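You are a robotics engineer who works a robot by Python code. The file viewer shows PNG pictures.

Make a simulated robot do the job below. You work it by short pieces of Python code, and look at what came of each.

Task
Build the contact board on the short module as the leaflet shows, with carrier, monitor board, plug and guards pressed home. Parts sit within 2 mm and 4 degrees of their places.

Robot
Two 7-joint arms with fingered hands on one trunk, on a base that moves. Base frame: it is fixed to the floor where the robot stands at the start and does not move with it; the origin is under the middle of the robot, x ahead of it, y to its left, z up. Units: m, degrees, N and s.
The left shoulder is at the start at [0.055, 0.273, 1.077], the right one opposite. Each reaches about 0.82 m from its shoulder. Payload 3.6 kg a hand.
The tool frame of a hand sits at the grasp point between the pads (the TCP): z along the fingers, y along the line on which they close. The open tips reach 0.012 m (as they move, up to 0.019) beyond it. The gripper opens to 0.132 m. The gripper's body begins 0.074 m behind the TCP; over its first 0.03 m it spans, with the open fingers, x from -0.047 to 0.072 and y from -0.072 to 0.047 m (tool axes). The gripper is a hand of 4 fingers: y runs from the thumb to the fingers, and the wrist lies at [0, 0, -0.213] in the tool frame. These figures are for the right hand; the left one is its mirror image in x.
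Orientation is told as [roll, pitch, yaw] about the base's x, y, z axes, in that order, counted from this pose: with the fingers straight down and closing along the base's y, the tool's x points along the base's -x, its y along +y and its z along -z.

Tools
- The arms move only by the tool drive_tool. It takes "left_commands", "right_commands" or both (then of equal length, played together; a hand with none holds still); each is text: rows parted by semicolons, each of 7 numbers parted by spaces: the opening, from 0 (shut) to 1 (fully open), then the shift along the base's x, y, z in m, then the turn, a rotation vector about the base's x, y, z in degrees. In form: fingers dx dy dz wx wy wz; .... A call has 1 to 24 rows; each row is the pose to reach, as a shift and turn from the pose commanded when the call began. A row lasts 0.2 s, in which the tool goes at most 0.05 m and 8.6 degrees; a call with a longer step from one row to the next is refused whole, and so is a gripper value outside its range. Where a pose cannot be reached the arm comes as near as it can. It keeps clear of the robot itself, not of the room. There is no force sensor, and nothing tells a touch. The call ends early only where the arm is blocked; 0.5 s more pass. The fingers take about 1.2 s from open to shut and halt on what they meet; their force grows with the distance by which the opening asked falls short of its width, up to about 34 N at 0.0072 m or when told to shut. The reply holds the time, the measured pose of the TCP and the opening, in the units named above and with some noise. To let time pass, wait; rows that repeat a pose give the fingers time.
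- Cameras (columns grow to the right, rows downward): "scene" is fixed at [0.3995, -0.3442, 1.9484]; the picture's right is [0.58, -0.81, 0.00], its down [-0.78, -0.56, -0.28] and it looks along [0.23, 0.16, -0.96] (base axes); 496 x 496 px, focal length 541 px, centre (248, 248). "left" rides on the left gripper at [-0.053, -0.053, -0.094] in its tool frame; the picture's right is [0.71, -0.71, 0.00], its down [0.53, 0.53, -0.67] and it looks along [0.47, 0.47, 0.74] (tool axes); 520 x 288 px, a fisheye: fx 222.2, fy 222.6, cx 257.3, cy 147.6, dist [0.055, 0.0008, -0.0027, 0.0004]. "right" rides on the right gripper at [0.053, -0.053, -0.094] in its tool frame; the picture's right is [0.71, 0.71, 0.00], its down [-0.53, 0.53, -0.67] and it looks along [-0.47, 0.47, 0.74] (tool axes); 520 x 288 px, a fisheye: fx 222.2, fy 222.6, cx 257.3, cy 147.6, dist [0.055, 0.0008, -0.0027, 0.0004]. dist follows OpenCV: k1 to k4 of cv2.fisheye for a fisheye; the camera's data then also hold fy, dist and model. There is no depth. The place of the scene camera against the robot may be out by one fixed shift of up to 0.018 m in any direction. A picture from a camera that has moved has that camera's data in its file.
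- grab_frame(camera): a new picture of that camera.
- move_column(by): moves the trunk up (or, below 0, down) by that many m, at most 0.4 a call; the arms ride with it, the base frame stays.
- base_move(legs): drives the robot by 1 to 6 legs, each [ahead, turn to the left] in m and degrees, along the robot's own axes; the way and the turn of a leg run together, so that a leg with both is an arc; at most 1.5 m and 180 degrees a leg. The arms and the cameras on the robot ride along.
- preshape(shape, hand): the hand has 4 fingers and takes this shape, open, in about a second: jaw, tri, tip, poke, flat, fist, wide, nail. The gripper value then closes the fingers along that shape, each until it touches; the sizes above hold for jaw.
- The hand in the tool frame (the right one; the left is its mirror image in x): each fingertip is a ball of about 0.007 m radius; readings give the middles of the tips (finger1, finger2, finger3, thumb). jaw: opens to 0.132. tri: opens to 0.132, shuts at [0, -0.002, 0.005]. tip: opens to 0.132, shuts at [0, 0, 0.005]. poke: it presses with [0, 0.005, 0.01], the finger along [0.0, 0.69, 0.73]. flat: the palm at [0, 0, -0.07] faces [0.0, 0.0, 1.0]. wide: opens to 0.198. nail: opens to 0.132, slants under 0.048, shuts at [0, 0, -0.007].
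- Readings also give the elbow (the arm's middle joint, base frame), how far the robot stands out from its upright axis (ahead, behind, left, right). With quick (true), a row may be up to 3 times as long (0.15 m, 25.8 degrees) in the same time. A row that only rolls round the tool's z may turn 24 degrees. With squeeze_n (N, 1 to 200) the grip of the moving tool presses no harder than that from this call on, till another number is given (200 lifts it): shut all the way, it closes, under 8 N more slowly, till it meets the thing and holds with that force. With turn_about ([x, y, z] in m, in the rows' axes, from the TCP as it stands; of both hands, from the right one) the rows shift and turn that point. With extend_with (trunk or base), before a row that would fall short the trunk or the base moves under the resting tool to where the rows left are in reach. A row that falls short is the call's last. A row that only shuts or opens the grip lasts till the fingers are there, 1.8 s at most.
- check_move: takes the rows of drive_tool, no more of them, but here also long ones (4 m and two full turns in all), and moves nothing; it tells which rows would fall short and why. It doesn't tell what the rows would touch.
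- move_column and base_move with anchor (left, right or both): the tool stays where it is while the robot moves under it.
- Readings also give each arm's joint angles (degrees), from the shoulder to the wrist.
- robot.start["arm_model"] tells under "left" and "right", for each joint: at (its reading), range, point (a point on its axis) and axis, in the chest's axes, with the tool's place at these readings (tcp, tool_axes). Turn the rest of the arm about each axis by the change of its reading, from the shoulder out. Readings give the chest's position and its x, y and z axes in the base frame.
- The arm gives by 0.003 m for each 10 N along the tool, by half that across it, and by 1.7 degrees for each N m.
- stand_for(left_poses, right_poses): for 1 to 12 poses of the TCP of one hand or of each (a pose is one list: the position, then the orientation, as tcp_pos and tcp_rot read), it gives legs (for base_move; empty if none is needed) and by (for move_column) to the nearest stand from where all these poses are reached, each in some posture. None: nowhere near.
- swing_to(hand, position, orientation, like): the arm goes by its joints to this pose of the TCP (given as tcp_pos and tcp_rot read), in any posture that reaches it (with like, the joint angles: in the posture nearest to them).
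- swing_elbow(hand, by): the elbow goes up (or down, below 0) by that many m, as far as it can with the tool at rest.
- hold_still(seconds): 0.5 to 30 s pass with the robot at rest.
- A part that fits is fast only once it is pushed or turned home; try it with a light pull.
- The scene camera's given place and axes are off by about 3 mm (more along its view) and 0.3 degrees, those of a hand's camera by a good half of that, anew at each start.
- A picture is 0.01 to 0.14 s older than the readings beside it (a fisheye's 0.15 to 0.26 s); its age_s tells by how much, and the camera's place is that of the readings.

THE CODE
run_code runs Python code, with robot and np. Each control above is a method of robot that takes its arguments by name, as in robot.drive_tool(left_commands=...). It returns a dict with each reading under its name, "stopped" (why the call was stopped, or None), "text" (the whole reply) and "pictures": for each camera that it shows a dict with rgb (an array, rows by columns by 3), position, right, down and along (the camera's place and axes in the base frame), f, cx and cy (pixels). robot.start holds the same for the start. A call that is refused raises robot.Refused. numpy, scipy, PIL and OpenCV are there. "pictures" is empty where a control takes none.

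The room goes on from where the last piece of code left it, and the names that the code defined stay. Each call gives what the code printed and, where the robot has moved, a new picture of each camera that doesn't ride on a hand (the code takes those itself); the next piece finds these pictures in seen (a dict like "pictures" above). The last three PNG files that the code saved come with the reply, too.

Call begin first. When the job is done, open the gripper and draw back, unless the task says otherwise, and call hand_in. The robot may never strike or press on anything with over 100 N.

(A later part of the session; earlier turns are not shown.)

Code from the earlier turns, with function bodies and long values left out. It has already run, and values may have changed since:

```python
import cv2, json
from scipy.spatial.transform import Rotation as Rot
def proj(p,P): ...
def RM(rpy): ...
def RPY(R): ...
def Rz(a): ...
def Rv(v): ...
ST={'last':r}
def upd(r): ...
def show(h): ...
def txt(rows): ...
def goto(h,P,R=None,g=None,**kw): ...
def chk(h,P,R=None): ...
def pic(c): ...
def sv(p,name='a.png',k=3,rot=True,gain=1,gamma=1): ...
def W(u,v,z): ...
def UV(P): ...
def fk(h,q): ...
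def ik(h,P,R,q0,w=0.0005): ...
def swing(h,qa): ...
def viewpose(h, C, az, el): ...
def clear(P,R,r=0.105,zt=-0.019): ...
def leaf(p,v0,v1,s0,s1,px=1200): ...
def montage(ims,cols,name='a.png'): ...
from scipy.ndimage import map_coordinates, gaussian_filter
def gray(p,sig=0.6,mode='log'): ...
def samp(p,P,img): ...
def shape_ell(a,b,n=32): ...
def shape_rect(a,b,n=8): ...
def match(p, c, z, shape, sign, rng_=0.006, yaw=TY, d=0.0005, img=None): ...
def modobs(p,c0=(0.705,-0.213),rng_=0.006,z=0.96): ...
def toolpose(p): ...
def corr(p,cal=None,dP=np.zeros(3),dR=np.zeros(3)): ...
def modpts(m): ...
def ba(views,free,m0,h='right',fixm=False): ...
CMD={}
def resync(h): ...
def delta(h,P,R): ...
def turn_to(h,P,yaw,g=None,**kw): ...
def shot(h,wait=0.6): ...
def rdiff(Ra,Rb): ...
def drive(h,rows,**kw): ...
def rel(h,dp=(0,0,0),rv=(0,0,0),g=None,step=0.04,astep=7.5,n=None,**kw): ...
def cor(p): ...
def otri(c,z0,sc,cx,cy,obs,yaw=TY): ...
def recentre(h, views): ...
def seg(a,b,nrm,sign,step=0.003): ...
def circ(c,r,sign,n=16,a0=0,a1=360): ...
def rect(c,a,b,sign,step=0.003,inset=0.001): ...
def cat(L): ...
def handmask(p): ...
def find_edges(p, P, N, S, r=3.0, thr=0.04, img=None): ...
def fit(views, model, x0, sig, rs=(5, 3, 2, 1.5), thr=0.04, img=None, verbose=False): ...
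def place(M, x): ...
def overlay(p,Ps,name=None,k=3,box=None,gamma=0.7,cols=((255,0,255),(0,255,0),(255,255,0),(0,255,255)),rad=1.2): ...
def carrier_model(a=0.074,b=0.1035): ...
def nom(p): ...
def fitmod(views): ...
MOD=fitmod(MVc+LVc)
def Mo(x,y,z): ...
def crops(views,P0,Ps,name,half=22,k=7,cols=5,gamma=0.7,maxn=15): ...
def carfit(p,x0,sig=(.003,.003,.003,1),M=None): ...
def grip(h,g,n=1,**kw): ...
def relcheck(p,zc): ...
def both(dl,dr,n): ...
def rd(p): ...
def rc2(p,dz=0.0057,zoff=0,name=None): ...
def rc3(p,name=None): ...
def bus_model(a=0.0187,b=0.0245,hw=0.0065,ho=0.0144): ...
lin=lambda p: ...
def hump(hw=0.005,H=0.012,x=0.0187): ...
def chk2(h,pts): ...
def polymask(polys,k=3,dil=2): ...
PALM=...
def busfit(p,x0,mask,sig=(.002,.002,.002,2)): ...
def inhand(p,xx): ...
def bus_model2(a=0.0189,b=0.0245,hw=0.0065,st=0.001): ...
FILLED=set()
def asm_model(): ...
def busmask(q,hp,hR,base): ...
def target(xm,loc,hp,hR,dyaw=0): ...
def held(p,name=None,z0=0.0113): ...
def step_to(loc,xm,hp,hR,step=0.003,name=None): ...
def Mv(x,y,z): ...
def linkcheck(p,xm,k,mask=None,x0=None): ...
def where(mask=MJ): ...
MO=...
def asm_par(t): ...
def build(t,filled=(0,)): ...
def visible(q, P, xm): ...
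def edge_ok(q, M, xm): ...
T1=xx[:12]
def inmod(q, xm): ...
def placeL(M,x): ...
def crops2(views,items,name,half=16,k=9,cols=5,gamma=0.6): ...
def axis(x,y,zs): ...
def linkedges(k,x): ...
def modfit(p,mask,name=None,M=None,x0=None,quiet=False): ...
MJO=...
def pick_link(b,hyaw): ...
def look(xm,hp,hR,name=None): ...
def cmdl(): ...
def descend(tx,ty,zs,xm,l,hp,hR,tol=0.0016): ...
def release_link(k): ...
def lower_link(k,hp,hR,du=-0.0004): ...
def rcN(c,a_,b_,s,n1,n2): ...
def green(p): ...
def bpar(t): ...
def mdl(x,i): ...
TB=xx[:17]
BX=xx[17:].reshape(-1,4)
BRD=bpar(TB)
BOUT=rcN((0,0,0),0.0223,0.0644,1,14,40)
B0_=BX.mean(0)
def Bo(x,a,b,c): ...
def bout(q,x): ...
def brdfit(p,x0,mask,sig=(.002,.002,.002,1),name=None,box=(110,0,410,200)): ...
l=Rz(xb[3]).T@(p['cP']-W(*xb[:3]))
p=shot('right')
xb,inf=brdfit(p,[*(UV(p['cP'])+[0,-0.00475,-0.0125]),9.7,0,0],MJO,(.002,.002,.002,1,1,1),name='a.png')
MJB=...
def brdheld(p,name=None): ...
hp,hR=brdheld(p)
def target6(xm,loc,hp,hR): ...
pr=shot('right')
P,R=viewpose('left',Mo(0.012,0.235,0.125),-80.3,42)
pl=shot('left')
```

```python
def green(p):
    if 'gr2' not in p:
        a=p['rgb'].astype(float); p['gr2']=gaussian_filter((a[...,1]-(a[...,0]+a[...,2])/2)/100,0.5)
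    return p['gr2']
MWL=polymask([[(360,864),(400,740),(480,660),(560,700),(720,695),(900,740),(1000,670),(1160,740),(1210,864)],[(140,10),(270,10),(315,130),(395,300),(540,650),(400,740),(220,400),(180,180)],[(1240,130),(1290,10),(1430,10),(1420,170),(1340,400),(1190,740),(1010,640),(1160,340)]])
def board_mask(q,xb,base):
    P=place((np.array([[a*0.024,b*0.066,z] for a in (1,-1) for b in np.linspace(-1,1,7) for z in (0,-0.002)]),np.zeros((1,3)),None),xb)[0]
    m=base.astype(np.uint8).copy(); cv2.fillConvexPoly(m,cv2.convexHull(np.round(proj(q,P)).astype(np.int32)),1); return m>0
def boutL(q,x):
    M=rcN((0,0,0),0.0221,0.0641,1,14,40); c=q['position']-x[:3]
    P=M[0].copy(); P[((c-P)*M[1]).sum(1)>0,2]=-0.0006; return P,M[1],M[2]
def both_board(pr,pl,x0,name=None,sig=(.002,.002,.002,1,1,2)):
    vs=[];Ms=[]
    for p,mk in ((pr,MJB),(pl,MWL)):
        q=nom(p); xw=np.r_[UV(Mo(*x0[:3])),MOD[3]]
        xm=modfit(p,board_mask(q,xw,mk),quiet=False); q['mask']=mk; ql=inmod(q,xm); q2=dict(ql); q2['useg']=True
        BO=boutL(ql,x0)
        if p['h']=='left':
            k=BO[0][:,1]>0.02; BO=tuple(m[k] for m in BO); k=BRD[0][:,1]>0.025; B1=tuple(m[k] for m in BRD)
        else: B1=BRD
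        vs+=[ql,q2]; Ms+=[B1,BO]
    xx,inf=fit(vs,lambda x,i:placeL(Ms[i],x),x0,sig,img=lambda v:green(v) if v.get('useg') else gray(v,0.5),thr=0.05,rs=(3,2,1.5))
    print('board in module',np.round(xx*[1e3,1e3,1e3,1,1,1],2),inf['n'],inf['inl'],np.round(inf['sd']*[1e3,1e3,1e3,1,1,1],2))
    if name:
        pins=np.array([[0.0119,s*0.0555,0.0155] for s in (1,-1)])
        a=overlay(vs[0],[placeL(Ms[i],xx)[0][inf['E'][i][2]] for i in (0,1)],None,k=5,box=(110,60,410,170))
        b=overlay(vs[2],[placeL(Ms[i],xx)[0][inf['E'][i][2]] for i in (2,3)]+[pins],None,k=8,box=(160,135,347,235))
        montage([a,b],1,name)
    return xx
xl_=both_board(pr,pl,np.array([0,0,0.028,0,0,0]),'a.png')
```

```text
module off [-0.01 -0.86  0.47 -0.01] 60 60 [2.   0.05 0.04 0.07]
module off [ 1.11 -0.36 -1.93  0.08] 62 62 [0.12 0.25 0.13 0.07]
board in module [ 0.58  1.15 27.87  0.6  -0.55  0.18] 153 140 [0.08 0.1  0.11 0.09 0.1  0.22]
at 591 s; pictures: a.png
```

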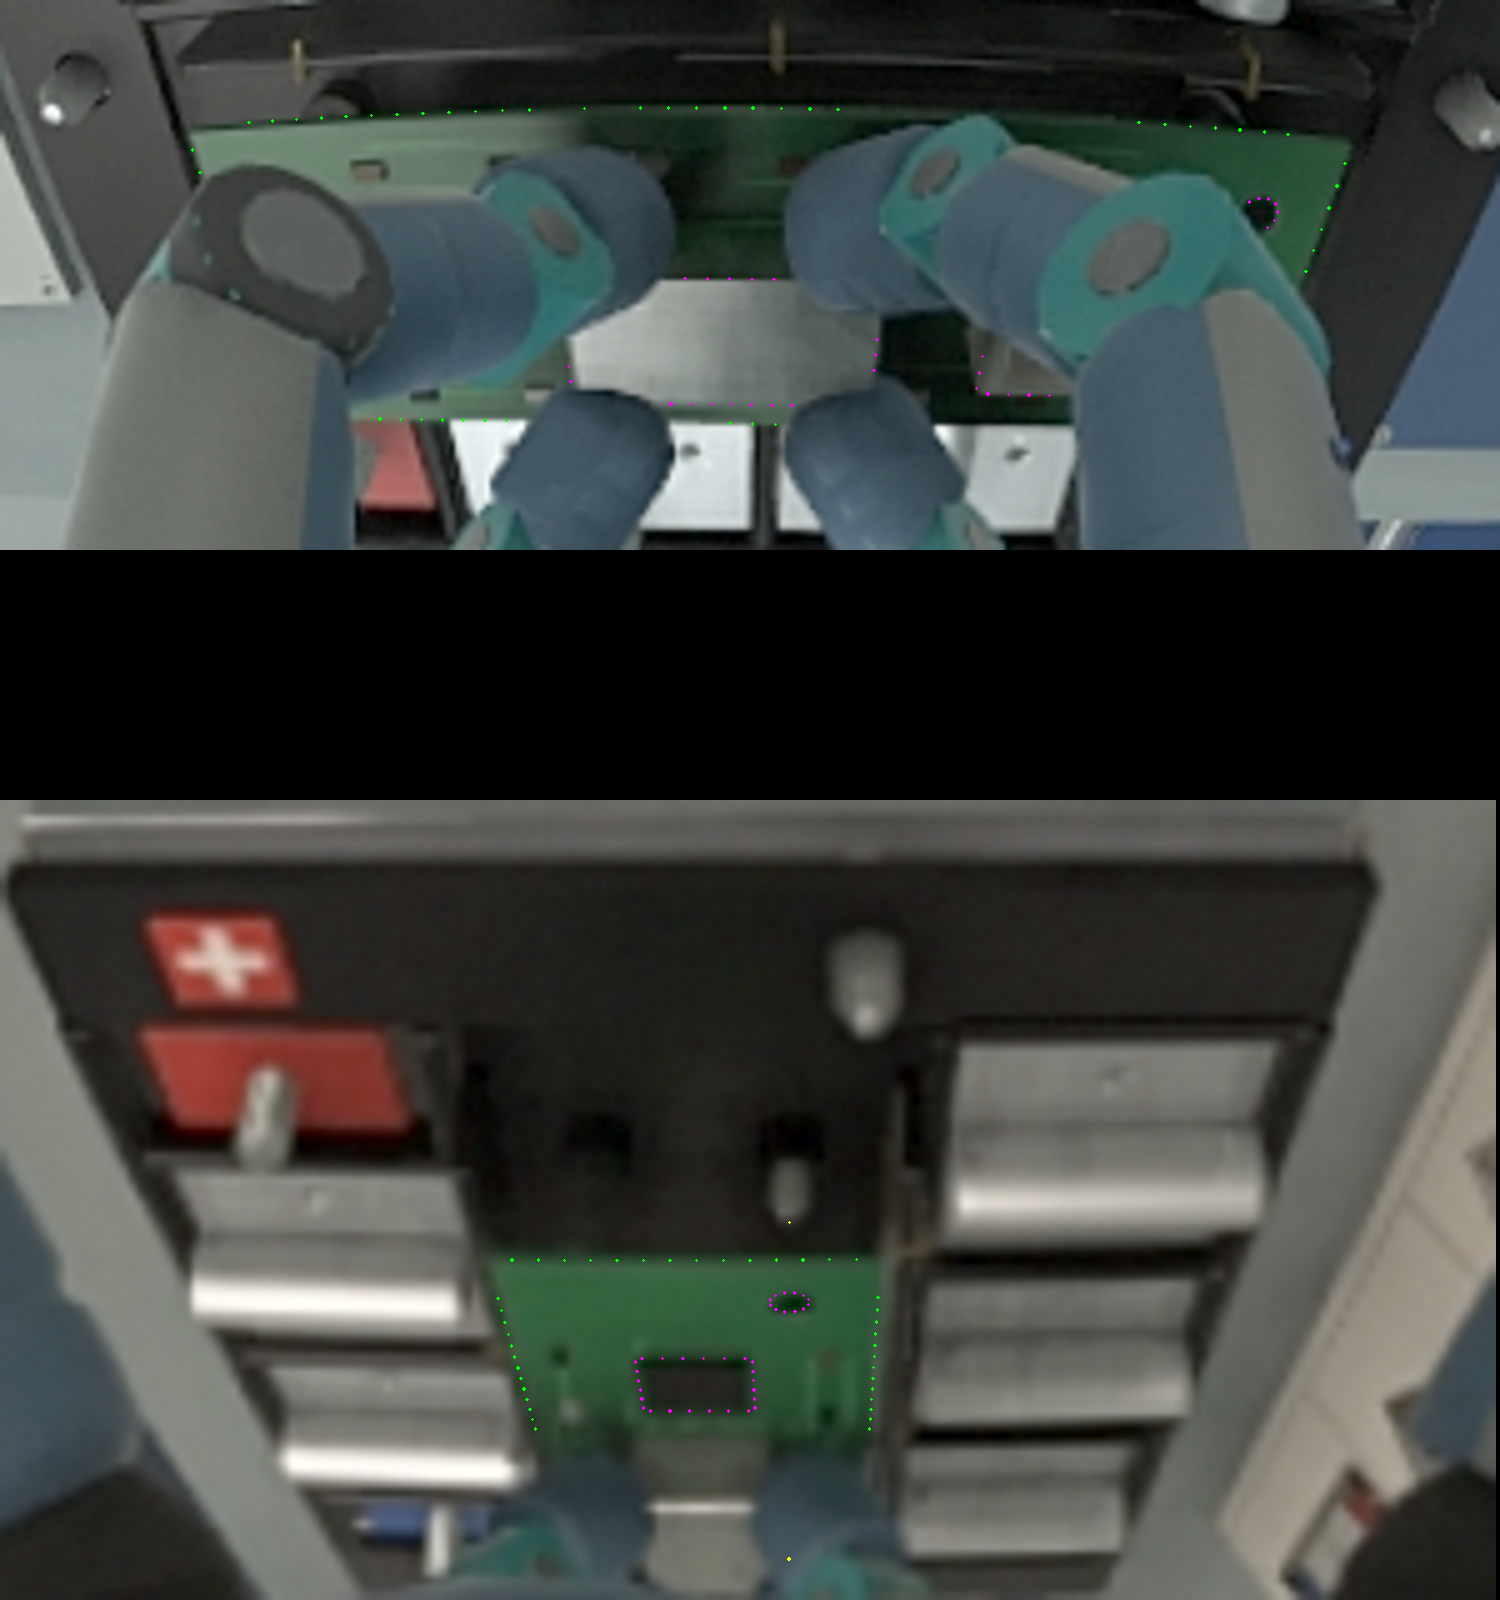

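```python
LK={0:(0.0507,0.0539),1:(0.0506,-0.0001),2:(0.0505,-0.0536),3:(-0.0513,0.0268),4:(-0.0509,-0.027)}
def modfit(p,mask,name=None,M=None,x0=None,quiet=False):
    q=nom(p); q['mask']=mask; x0=MOD[:4] if x0 is None else x0[:4]
    M=build(T1,tuple(FILLED)); k=edge_ok(q,M,x0); M=tuple(m[k] for m in M)
    c=Rz(x0[3]).T@(q['position']-W(*x0[:3])); L=[M]
    for kk in FILLED:
        E=linkedges(kk,np.array([*LK[kk],0.0036,0])); far=((c-E[0])*E[1]).sum(1)<0
        ok=far&visible(q,E[0]+[0,0,0.0015],x0)&(np.abs(E[1][:,0])>0.5)&(np.abs(E[0][:,1]-LK[kk][1])>0.012); L.append(tuple(m[ok] for m in E))
    M=cat(L)
    xm,inf=fit([q],lambda x,i:place(M,x),x0,(.002,.002,.002,.3),rs=(4,3,2,1.5))
    if not quiet or inf['inl']<45: print('module off',np.round((xm-MOD[:4])*[1e3,1e3,1e3,1],2),inf['n'],inf['inl'],np.round(inf['sd']*[1e3,1e3,1e3,1],2))
    if name:
        ok=inf['E'][0][2]; P=place(M,xm)[0]; overlay(q,[P[ok],P[~ok]],name,cols=((0,255,0),(255,0,0)))
    return xm
xl_=both_board(pr,pl,xl_)
def board_step(xl_,z,gain=1.0,name=None,rot=True):
    rv=-gain*np.array([xl_[4],xl_[5],xl_[3]]) if rot else np.zeros(3)
    c=CMD['right'][1]@hp   # board centre from the TCP
    dp=Mv(-gain*xl_[0],-gain*xl_[1],z-xl_[2]); rvb=Mv(*rv)
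    rel('right',dp-(Rv(rvb)@c-c),rvb,step=0.002)
    pr=shot('right'); pl=shot('left',0)
    x0=xl_*np.array([1-gain,1-gain,0,1-gain*rot,1-gain*rot,1-gain*rot]); x0[2]=z
    xx=both_board(pr,pl,x0,name); print('   cmd',np.round(cmdl()*1000,2)); return pr,pl,xx
pr,pl,xl_=board_step(xl_,0.0235)
pr,pl,xl_=board_step(xl_,0.0185,0.7,'a.png')
```

```text
module off [-0.75 -0.84  0.49 -0.04] 92 84 [0.06 0.04 0.04 0.04]
module off [ 1.15 -0.   -1.61  0.05] 88 72 [0.11 0.28 0.19 0.07]
board in module [ 0.84  0.77 27.36  0.72 -0.5   0.47] 154 132 [0.08 0.08 0.1  0.09 0.09 0.22]
module off [-0.88 -0.47 -0.61 -0.08] 94 86 [0.07 0.04 0.04 0.05]
module off [ 1.17 -0.13 -1.68  0.01] 86 71 [0.11 0.3  0.21 0.07]
board in module [ 0.07 -0.29 24.39 -0.17 -0.69 -0.06] 160 136 [0.09 0.12 0.13 0.1  0.11 0.24]
   cmd [-0.43  3.41 37.13]
module off [-0.71 -0.84  0.   -0.01] 99 91 [0.07 0.04 0.04 0.05]
module off [ 1.21  0.   -1.54  0.04] 83 70 [0.11 0.3  0.19 0.08]
board in module [-0.55  0.26 17.83 -0.2   0.    0.13] 148 135 [0.08 0.09 0.11 0.08 0.09 0.21]
   cmd [-0.48  3.51 31.27]
at 594 s; pictures: scene, a.png
```

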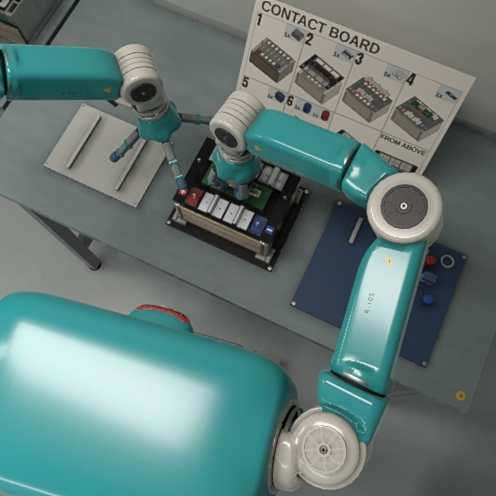

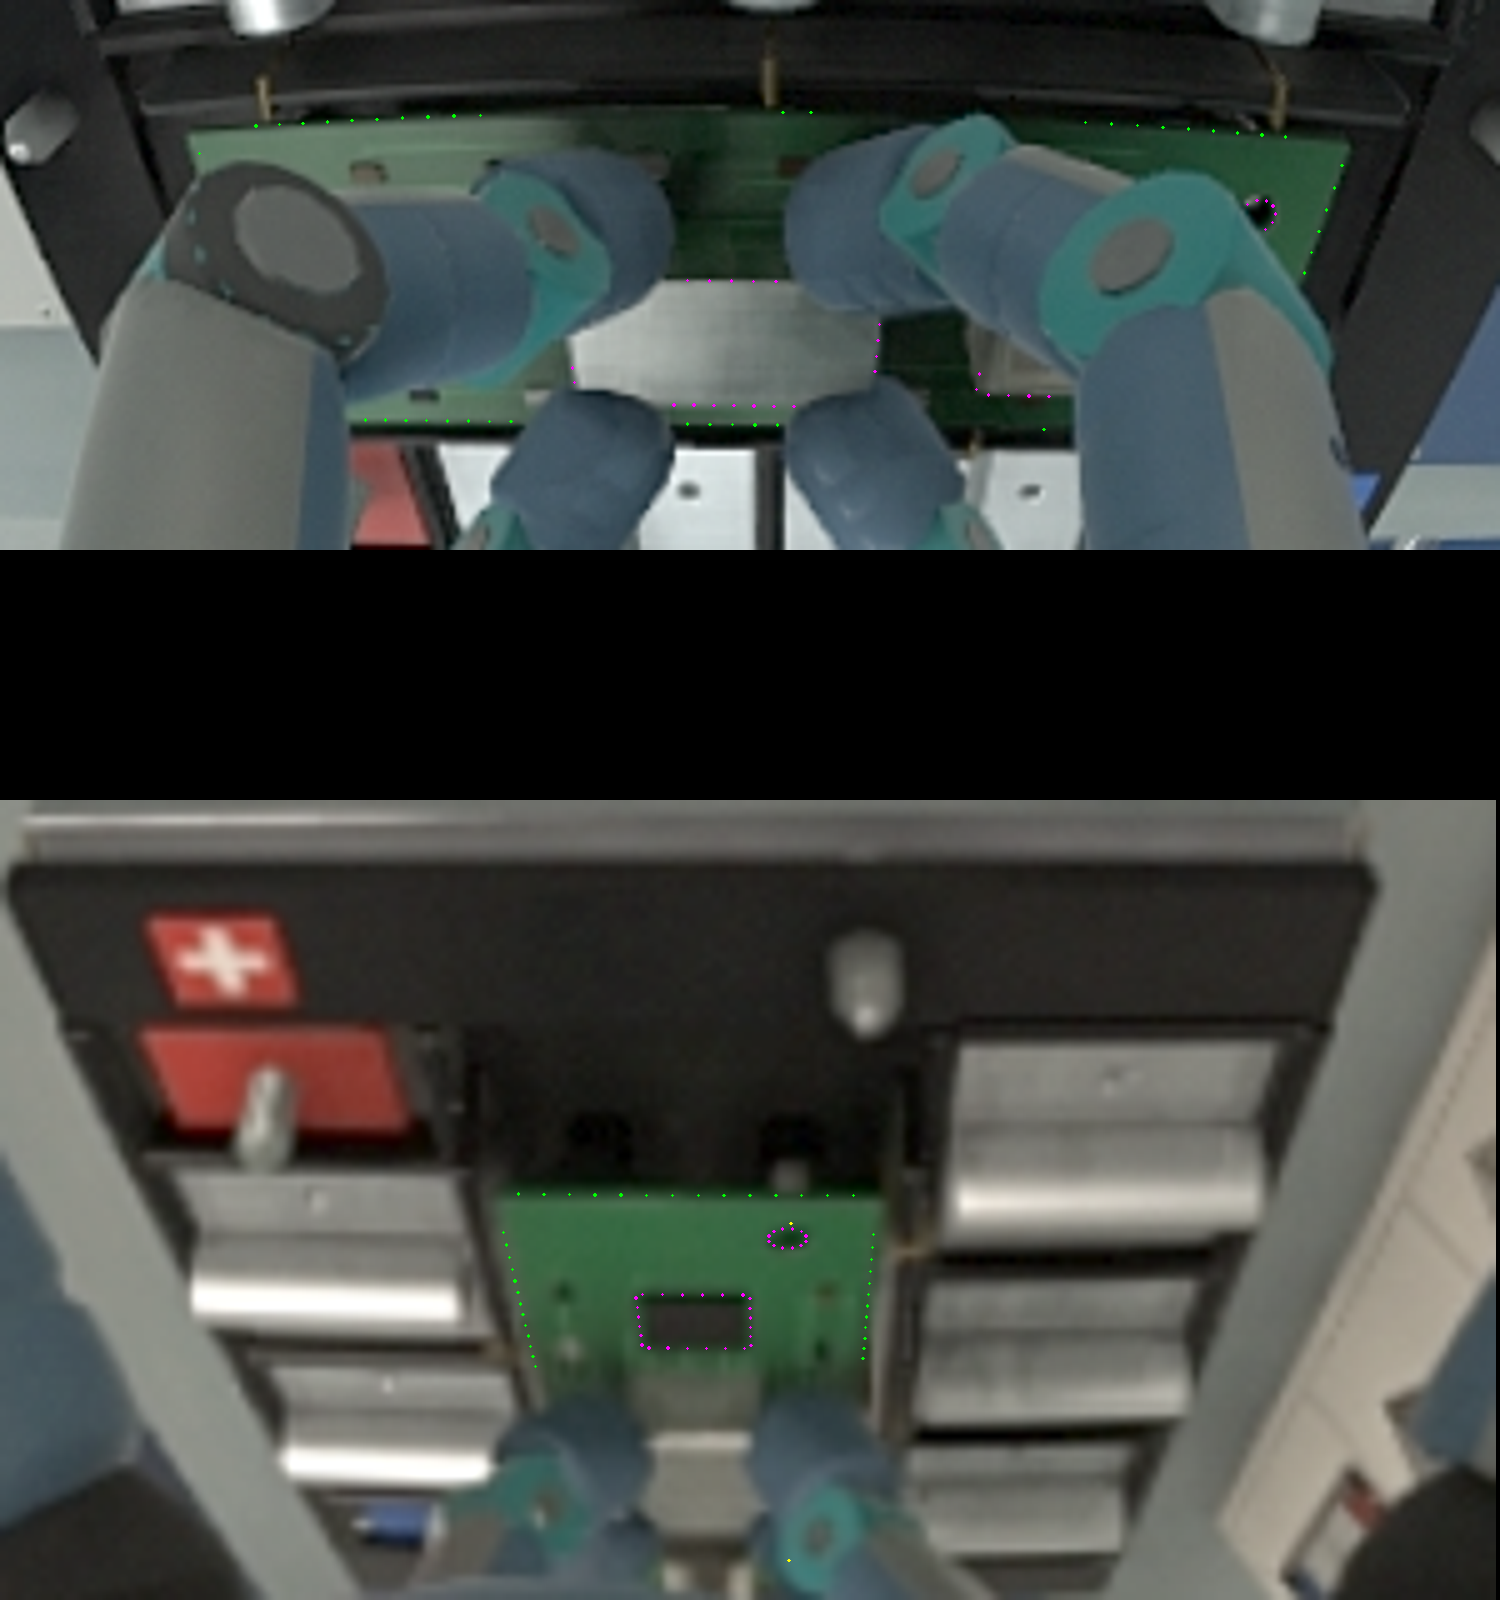

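```python
g_=0.7
for z in (0.0158,0.0138,0.012,0.0105,0.0092):
    pr,pl,xl_=board_step(xl_,z,g_,'a.png',rot=False); g_=0.3
    if xl_[2]-z>0.001 or abs(xl_[4])>1.2: break
```

```text
module off [-0.55 -0.87 -0.48 -0.06] 100 92 [0.06 0.04 0.04 0.04]
module off [ 1.17  0.03 -1.51  0.  ] 84 70 [0.11 0.29 0.19 0.07]
board in module [-0.31  0.05 16.36 -0.07 -0.15  0.11] 143 137 [0.08 0.08 0.1  0.09 0.1  0.23]
   cmd [-0.09  3.32 29.24]
module off [-0.84 -0.77 -0.62 -0.02] 100 92 [0.06 0.04 0.04 0.04]
module off [ 1.09 -0.16 -1.63  0.  ] 85 70 [0.11 0.32 0.23 0.08]
board in module [ 0.2  -0.08 13.83  0.16 -0.58 -0.65] 133 124 [0.08 0.09 0.1  0.09 0.1  0.21]
   cmd [ 0.    3.31 26.68]
module off [-0.92 -0.71  0.06 -0.02] 102 93 [0.05 0.04 0.04 0.04]
module off [ 1.2  -0.14 -1.67  0.05] 85 69 [0.11 0.29 0.2  0.08]
board in module [ 0.48 -0.05 11.36  0.24 -0.63 -0.72] 112 107 [0.1  0.1  0.12 0.13 0.1  0.23]
   cmd [-0.06  3.33 24.85]
module off [-1.11 -0.65  0.09 -0.06] 102 94 [0.06 0.04 0.04 0.04]
module off [ 1.24 -0.13 -1.62  0.01] 83 67 [0.11 0.29 0.2  0.08]
board in module [ 0.57  0.18 10.87  0.47 -1.31  0.29] 113 101 [0.18 0.16 0.2  0.24 0.14 0.23]
   cmd [-0.2   3.35 23.99]
at 601 s; pictures: scene, a.png
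```

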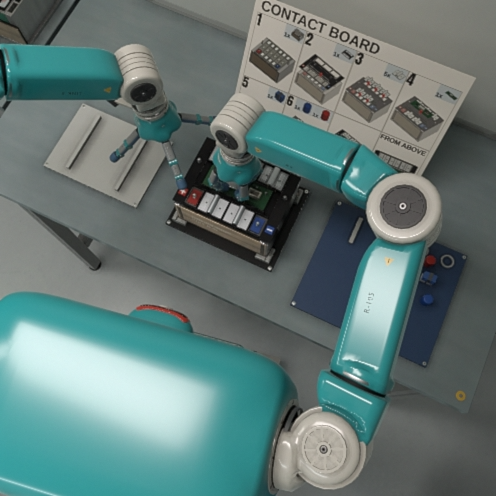

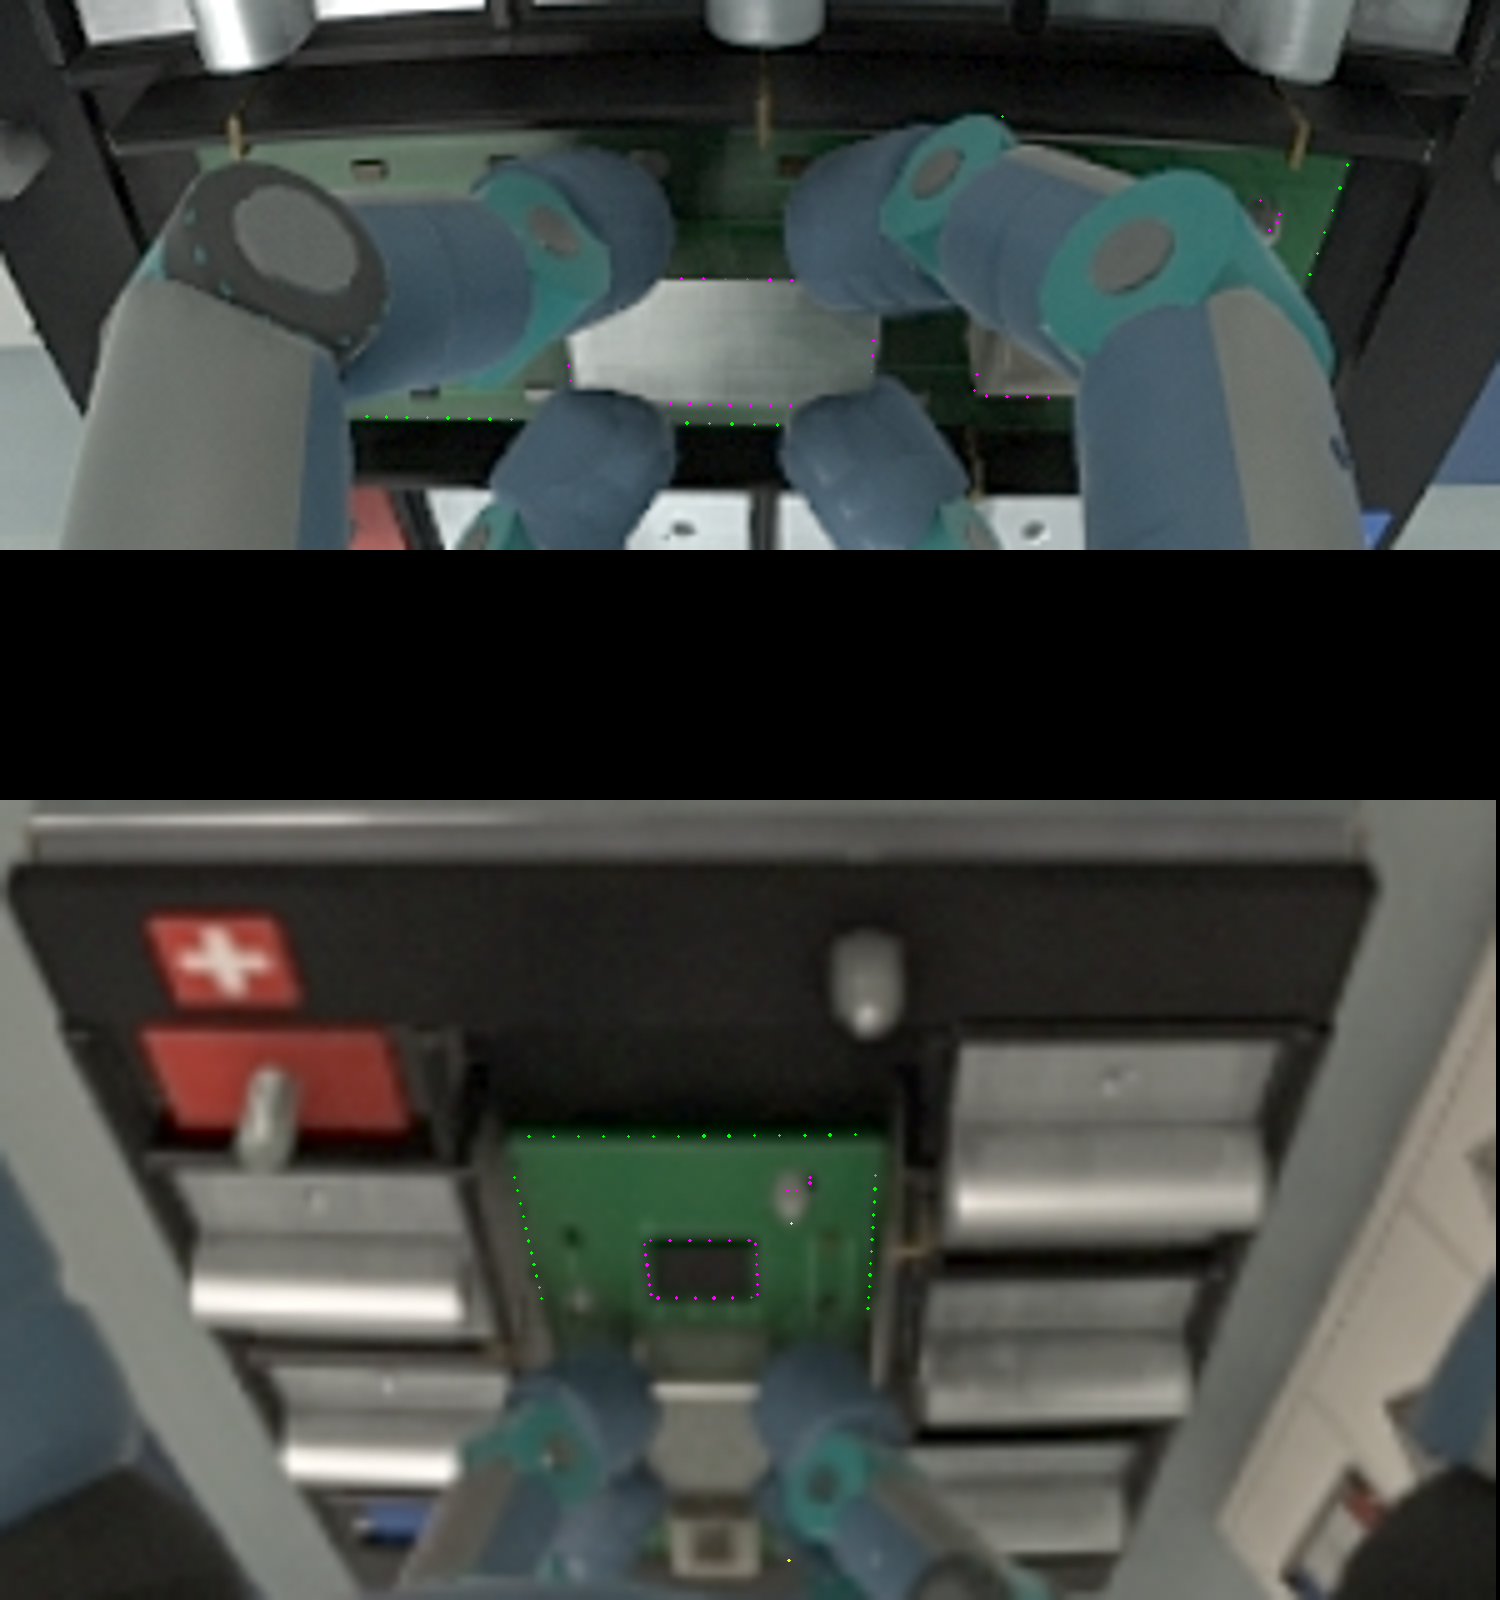

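```python
for i in range(2):
    rel('right',(0,0,-0.0015),step=0.001); pr=shot('right'); pl=shot('left',0)
    xl_=both_board(pr,pl,np.array([0,0,0.0103,0,0,0]),'a.png'); print('   cmd',np.round(cmdl()*1000,2),'read',np.round((cor(pr)['P'][2]-MOD[2])*1000,2))
rel('right',(0,0,0.0025))
grip('right',0.255,3); upd(robot.hold_still(seconds=0.8)); print(ST['last']['right_grip_width'])
rel('right',(0,0,0.002),g=0.30,n=2); upd(robot.hold_still(seconds=0.6)); print(ST['last']['right_grip_width'])
rel('right',(0,0,0.012),step=0.003); rel('right',(0,0,0.014),step=0.007); grip('right',1.0,2)
goto('right',CMD['right'][0],[0,0,144.66])
pr=shot('right'); pl=shot('left',0); MJB0=MJB; MJB=MO
BRD_full=BRD; k=np.ones(len(BRD[0]),bool); k[:24]=False; BRD=tuple(m[k] for m in BRD)   # holes are filled by the pins now
xl_=both_board(pr,pl,np.array([0,0,0.0103,0,0,0]),'b.png')
```

```text
module off [-1.12 -0.65 -1.32 -0.07] 102 93 [0.06 0.04 0.04 0.04]
module off [ 1.32 -0.03 -1.61  0.01] 84 68 [0.11 0.29 0.2  0.07]
board in module [ 0.41 -0.06 10.6   0.36 -1.14  0.35] 110 101 [0.16 0.11 0.16 0.24 0.12 0.28]
   cmd [-0.2   3.35 22.49] read 23.46
module off [-1.08 -1.16 -2.75 -0.09] 101 93 [0.06 0.04 0.04 0.04]
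module off [ 1.27 -0.12 -1.61  0.02] 82 68 [0.1  0.28 0.18 0.07]
board in module [ 0.27  0.39 10.67  0.04 -1.02  0.69] 110 100 [0.15 0.08 0.13 0.23 0.11 0.32]
   cmd [-0.2   3.35 20.99] read 23.85
0.0326
0.0397
module off [-0.66  0.1   0.07 -0.06] 68 63 [0.09 0.07 0.08 0.06]
module off [ 0.98 -0.52 -1.99 -0.06] 80 66 [0.15 0.26 0.14 0.09]
board in module [ 0.44  0.44 11.04 -0.   -0.68  0.46] 269 212 [0.07 0.06 0.11 0.1  0.15 0.16]
at 612 s; pictures: scene, a.png, b.png
```

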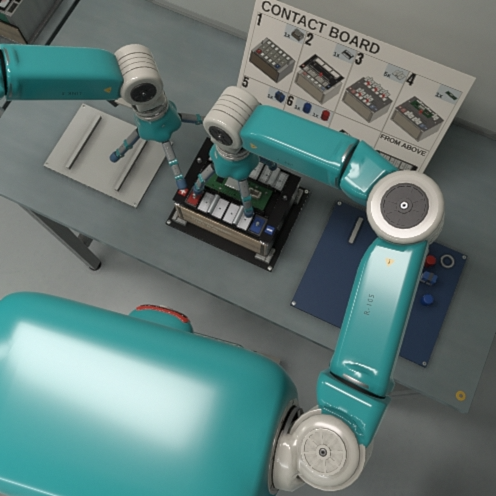

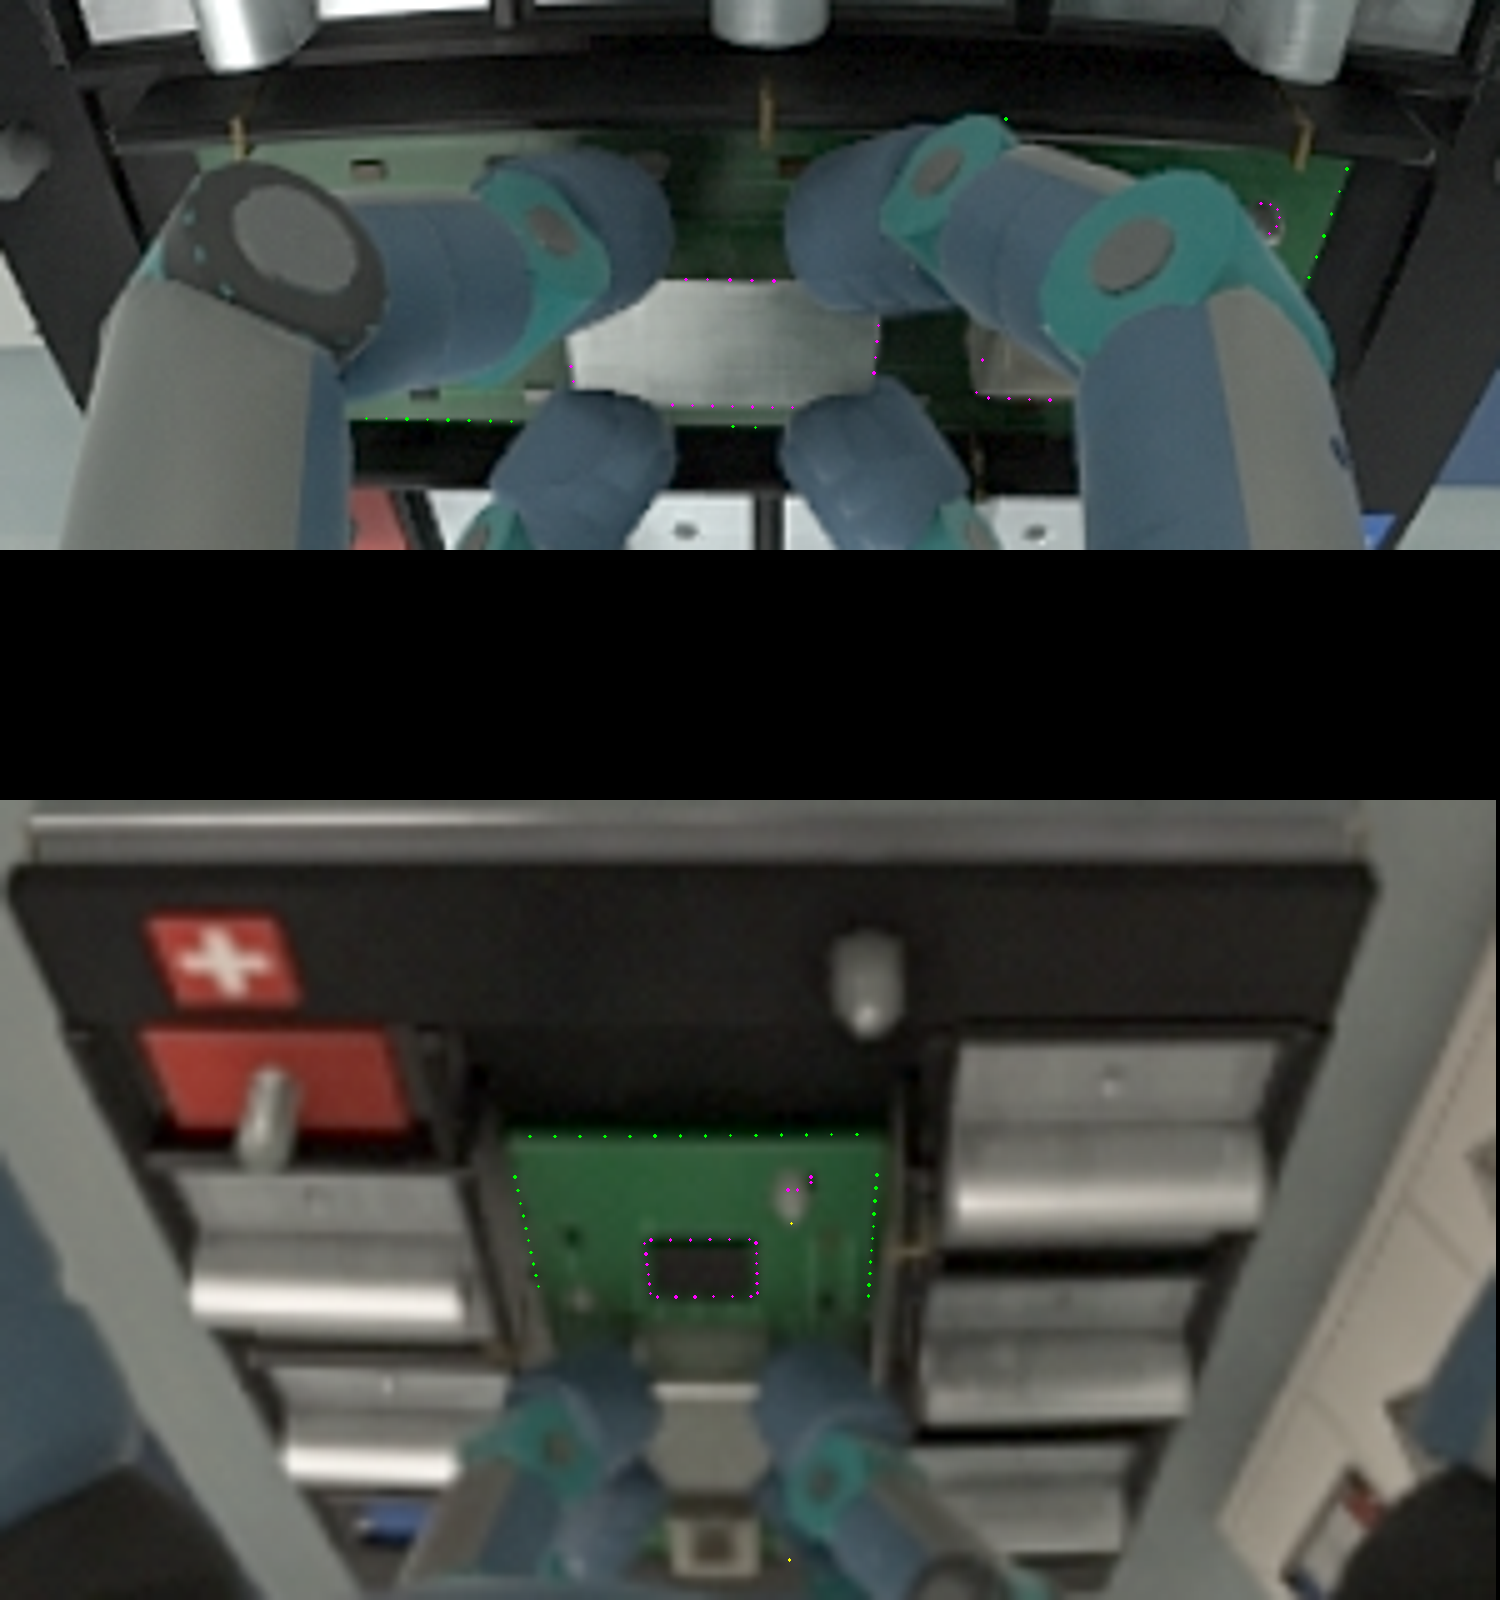

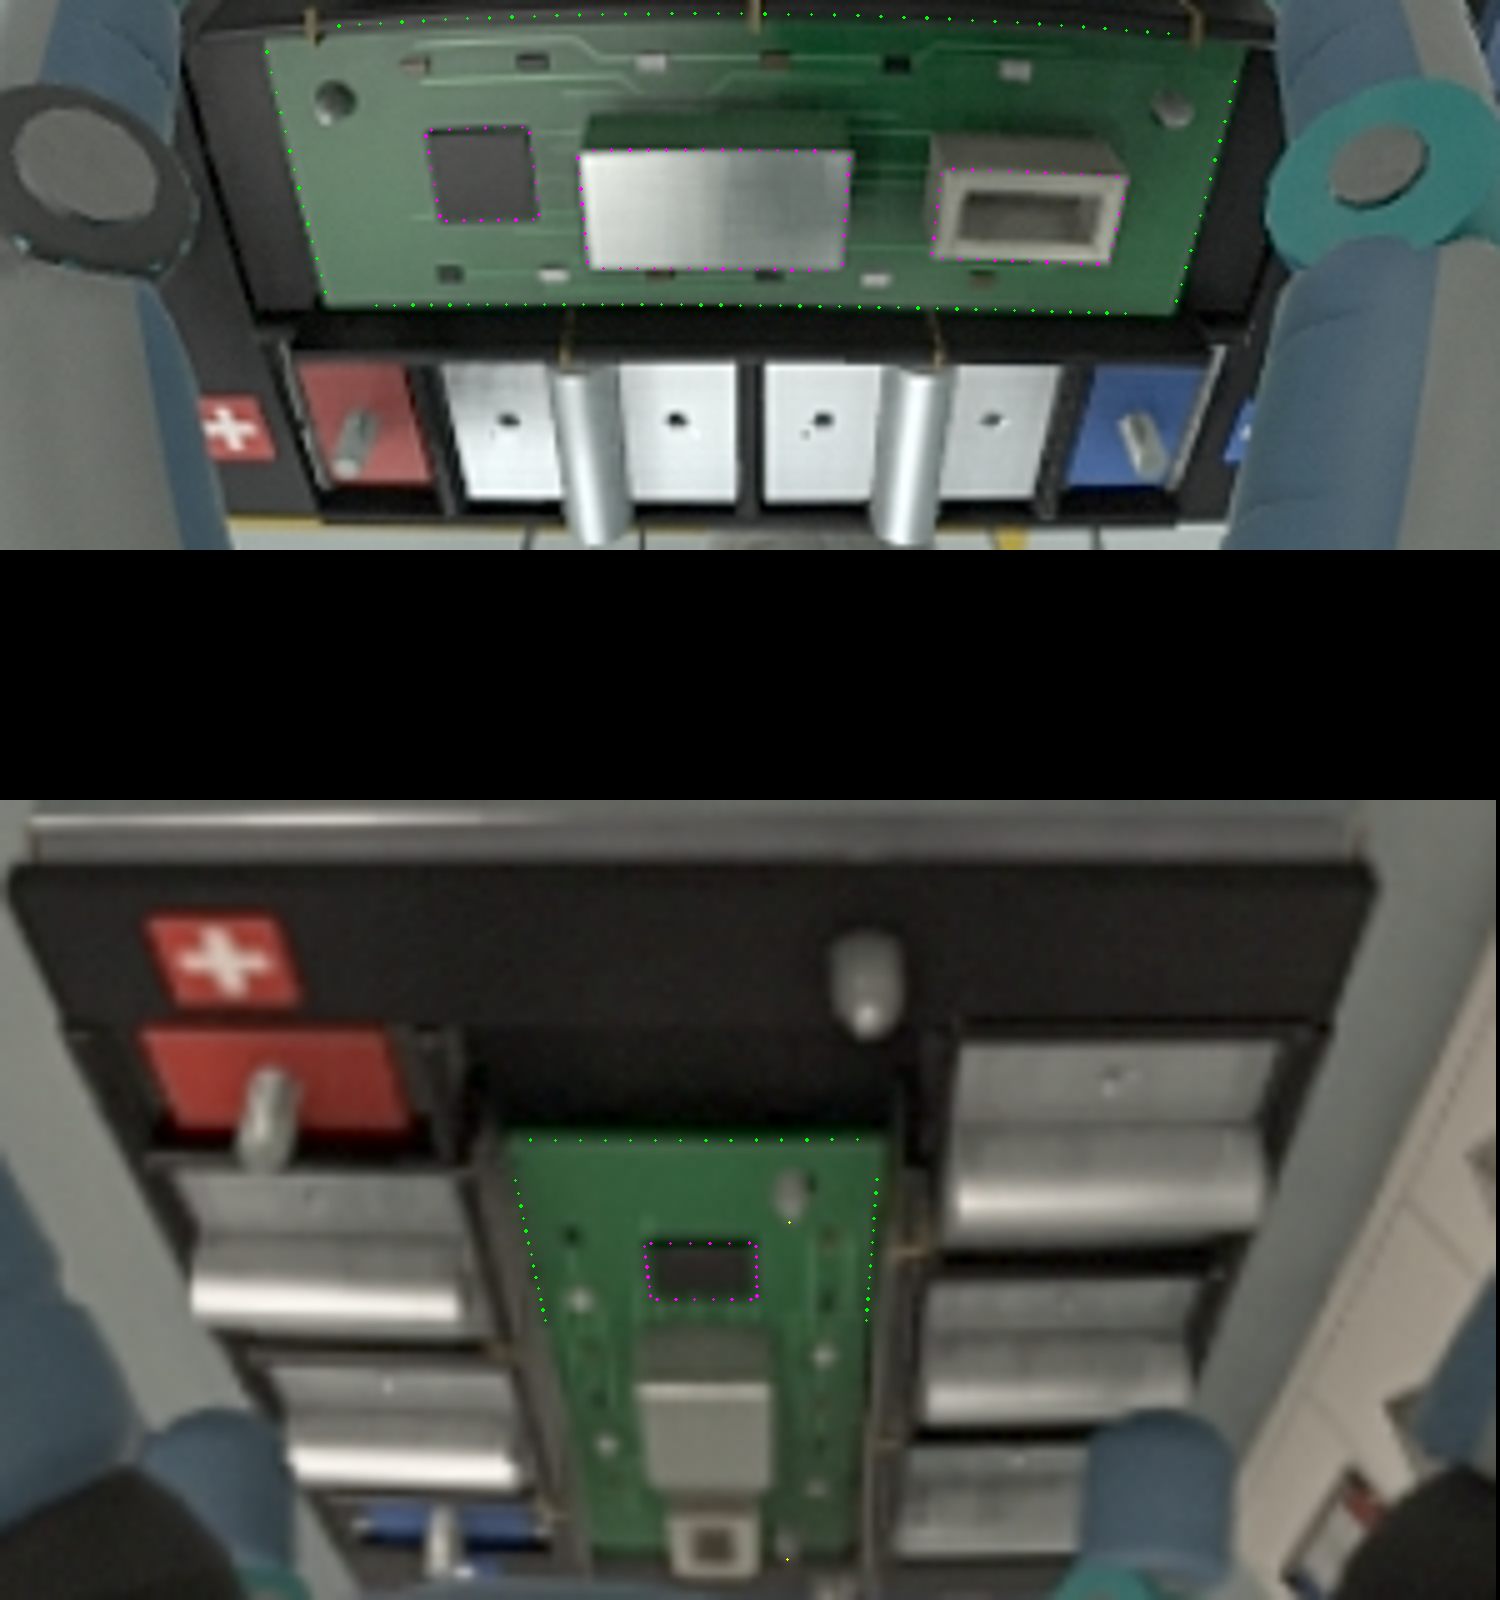

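```python
OBS_L=(CMD['left'][0].copy(),CMD['left'][1].copy())
goto('left',W(0.66,0.12,1.06),[0,0,144.7])
rel('right',(0,0,0.03))
turn_to('right',Mo(0,-0.03,0.08),279.7)
upd(robot.preshape(shape='poke',hand='right')); upd(robot.hold_still(seconds=0.8))
show('right'); print(ST['last']['right_fingertips'])
p=shot('right'); sv(p,'a.png',k=2,gamma=0.7)
```

```text
right t 621.0 pos [0.7377, -0.1131, 1.0422] rot [-0.2, -0.3, -80.5] w 0.0002 q [97.8, 35.9, -77.0, 92.4, -78.4, 88.3, -93.6]
[[0.02, -0.0005, -0.0276], [0.0002, 0.0192, -0.0257], [-0.0187, 0.0001, -0.0269], [-0.0001, -0.0002, 0.0046]]
at 622 s; pictures: scene, a.png
```

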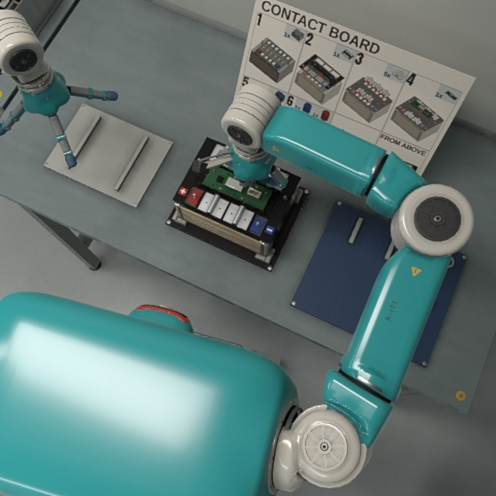

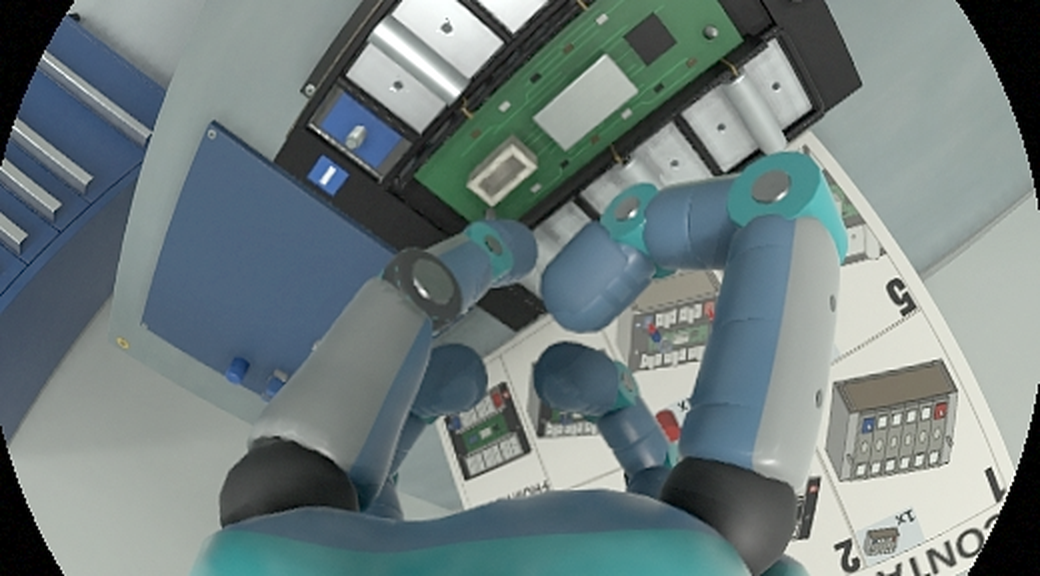

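```python
MP=polymask([PALM,[(330,700),(375,660),(470,545),(560,430),(580,385),(640,370),(715,330),(780,328),(808,360),(800,410),(735,445),(650,500),(640,560),(690,515),(735,545),(720,610),(640,640),(560,770)],
 [(810,440),(850,355),(905,310),(935,272),(985,285),(1090,265),(1130,228),(1220,232),(1275,330),(1260,560),(1200,740),(1030,690),(1085,400),(990,415),(900,498),(840,490)],[(800,560),(840,512),(905,520),(955,560),(1010,650),(1030,720),(950,730),(900,625),(830,615)]])
def tipat(mask=MP,quiet=True):
    p=shot('right',0.5); q=nom(p); xm=modfit(p,mask,quiet=quiet)
    t=q['P']+q['Rt']@p['tips'][3]; l=Rz(xm[3]).T@(t-W(*xm[:3])); r_=Rz(MOD[3]).T@(cor(p)['P']-Mo(0,0,0))
    print('   tip ball at',np.round(l*1000,1),'TCP cmd',np.round(cmdl()*1000,1),'read',np.round(r_*1000,1),'tip in tool',p['tips'][3]); return p,xm,l
def press_at(x,y,ztop,over,name):
    goto('right',Mo(x,y,ztop+0.035),[0,0,279.66],step=0.02)
    goto('right',Mo(x,y,ztop+0.018),step=0.006)
    p0,xm,l=tipat(quiet=False)
    d=np.array([x-l[0],y-l[1]]); assert np.abs(d).max()<0.003
    rel('right',Mv(d[0],d[1],-0.005),step=0.002); p1,xm,l=tipat()
    z0=ztop+0.0116
    for o in over:
        rel('right',Mv(0,0,z0-o-cmdl()[2]),step=0.0015); p2,xm,l=tipat()
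    rel('right',Mv(0,0,z0+0.002-cmdl()[2]),step=0.003); p3,xm,l=tipat()
    rel('right',Mv(0,0,0.025),step=0.01)
    montage([overlay(a,[],None,5,(190,50,340,170)) for a in (p1,p2)],2,name)
press_at(0.002,-0.0567,0.0108,(0.002,0.005,0.008),'a.png')
```

```text
module off [0.26 0.33 1.31 0.03] 97 87 [0.07 0.1  0.09 0.04]
   tip ball at [  1.5 -57.2  22.9] TCP cmd [  2.  -56.7  28.8] read [  2.5 -56.9  28.3] tip in tool [-0.0001 -0.0002  0.0046]
   tip ball at [  2.  -56.2  19.1] TCP cmd [  2.5 -56.2  23.8] read [  2.5 -55.6  23.7] tip in tool [-0.0001 -0.0002  0.0046]
   tip ball at [  1.4 -55.8  15.9] TCP cmd [  2.5 -56.2  20.4] read [  1.8 -55.9  21.6] tip in tool [-0.0001 -0.0002  0.0046]
   tip ball at [  2.4 -55.   15.1] TCP cmd [  2.5 -56.2  17.4] read [  1.8 -55.3  20.2] tip in tool [0.0007 0.0012 0.0048]
   tip ball at [  2.3 -55.1  14.9] TCP cmd [  2.5 -56.2  14.4] read [  1.7 -55.3  20. ] tip in tool [0.0007 0.0012 0.0048]
   tip ball at [  1.6 -56.1  17.9] TCP cmd [  2.5 -56.2  24.4] read [  2.1 -55.5  25. ] tip in tool [-0.0001 -0.0008  0.0061]
at 633 s; pictures: scene, a.png
```

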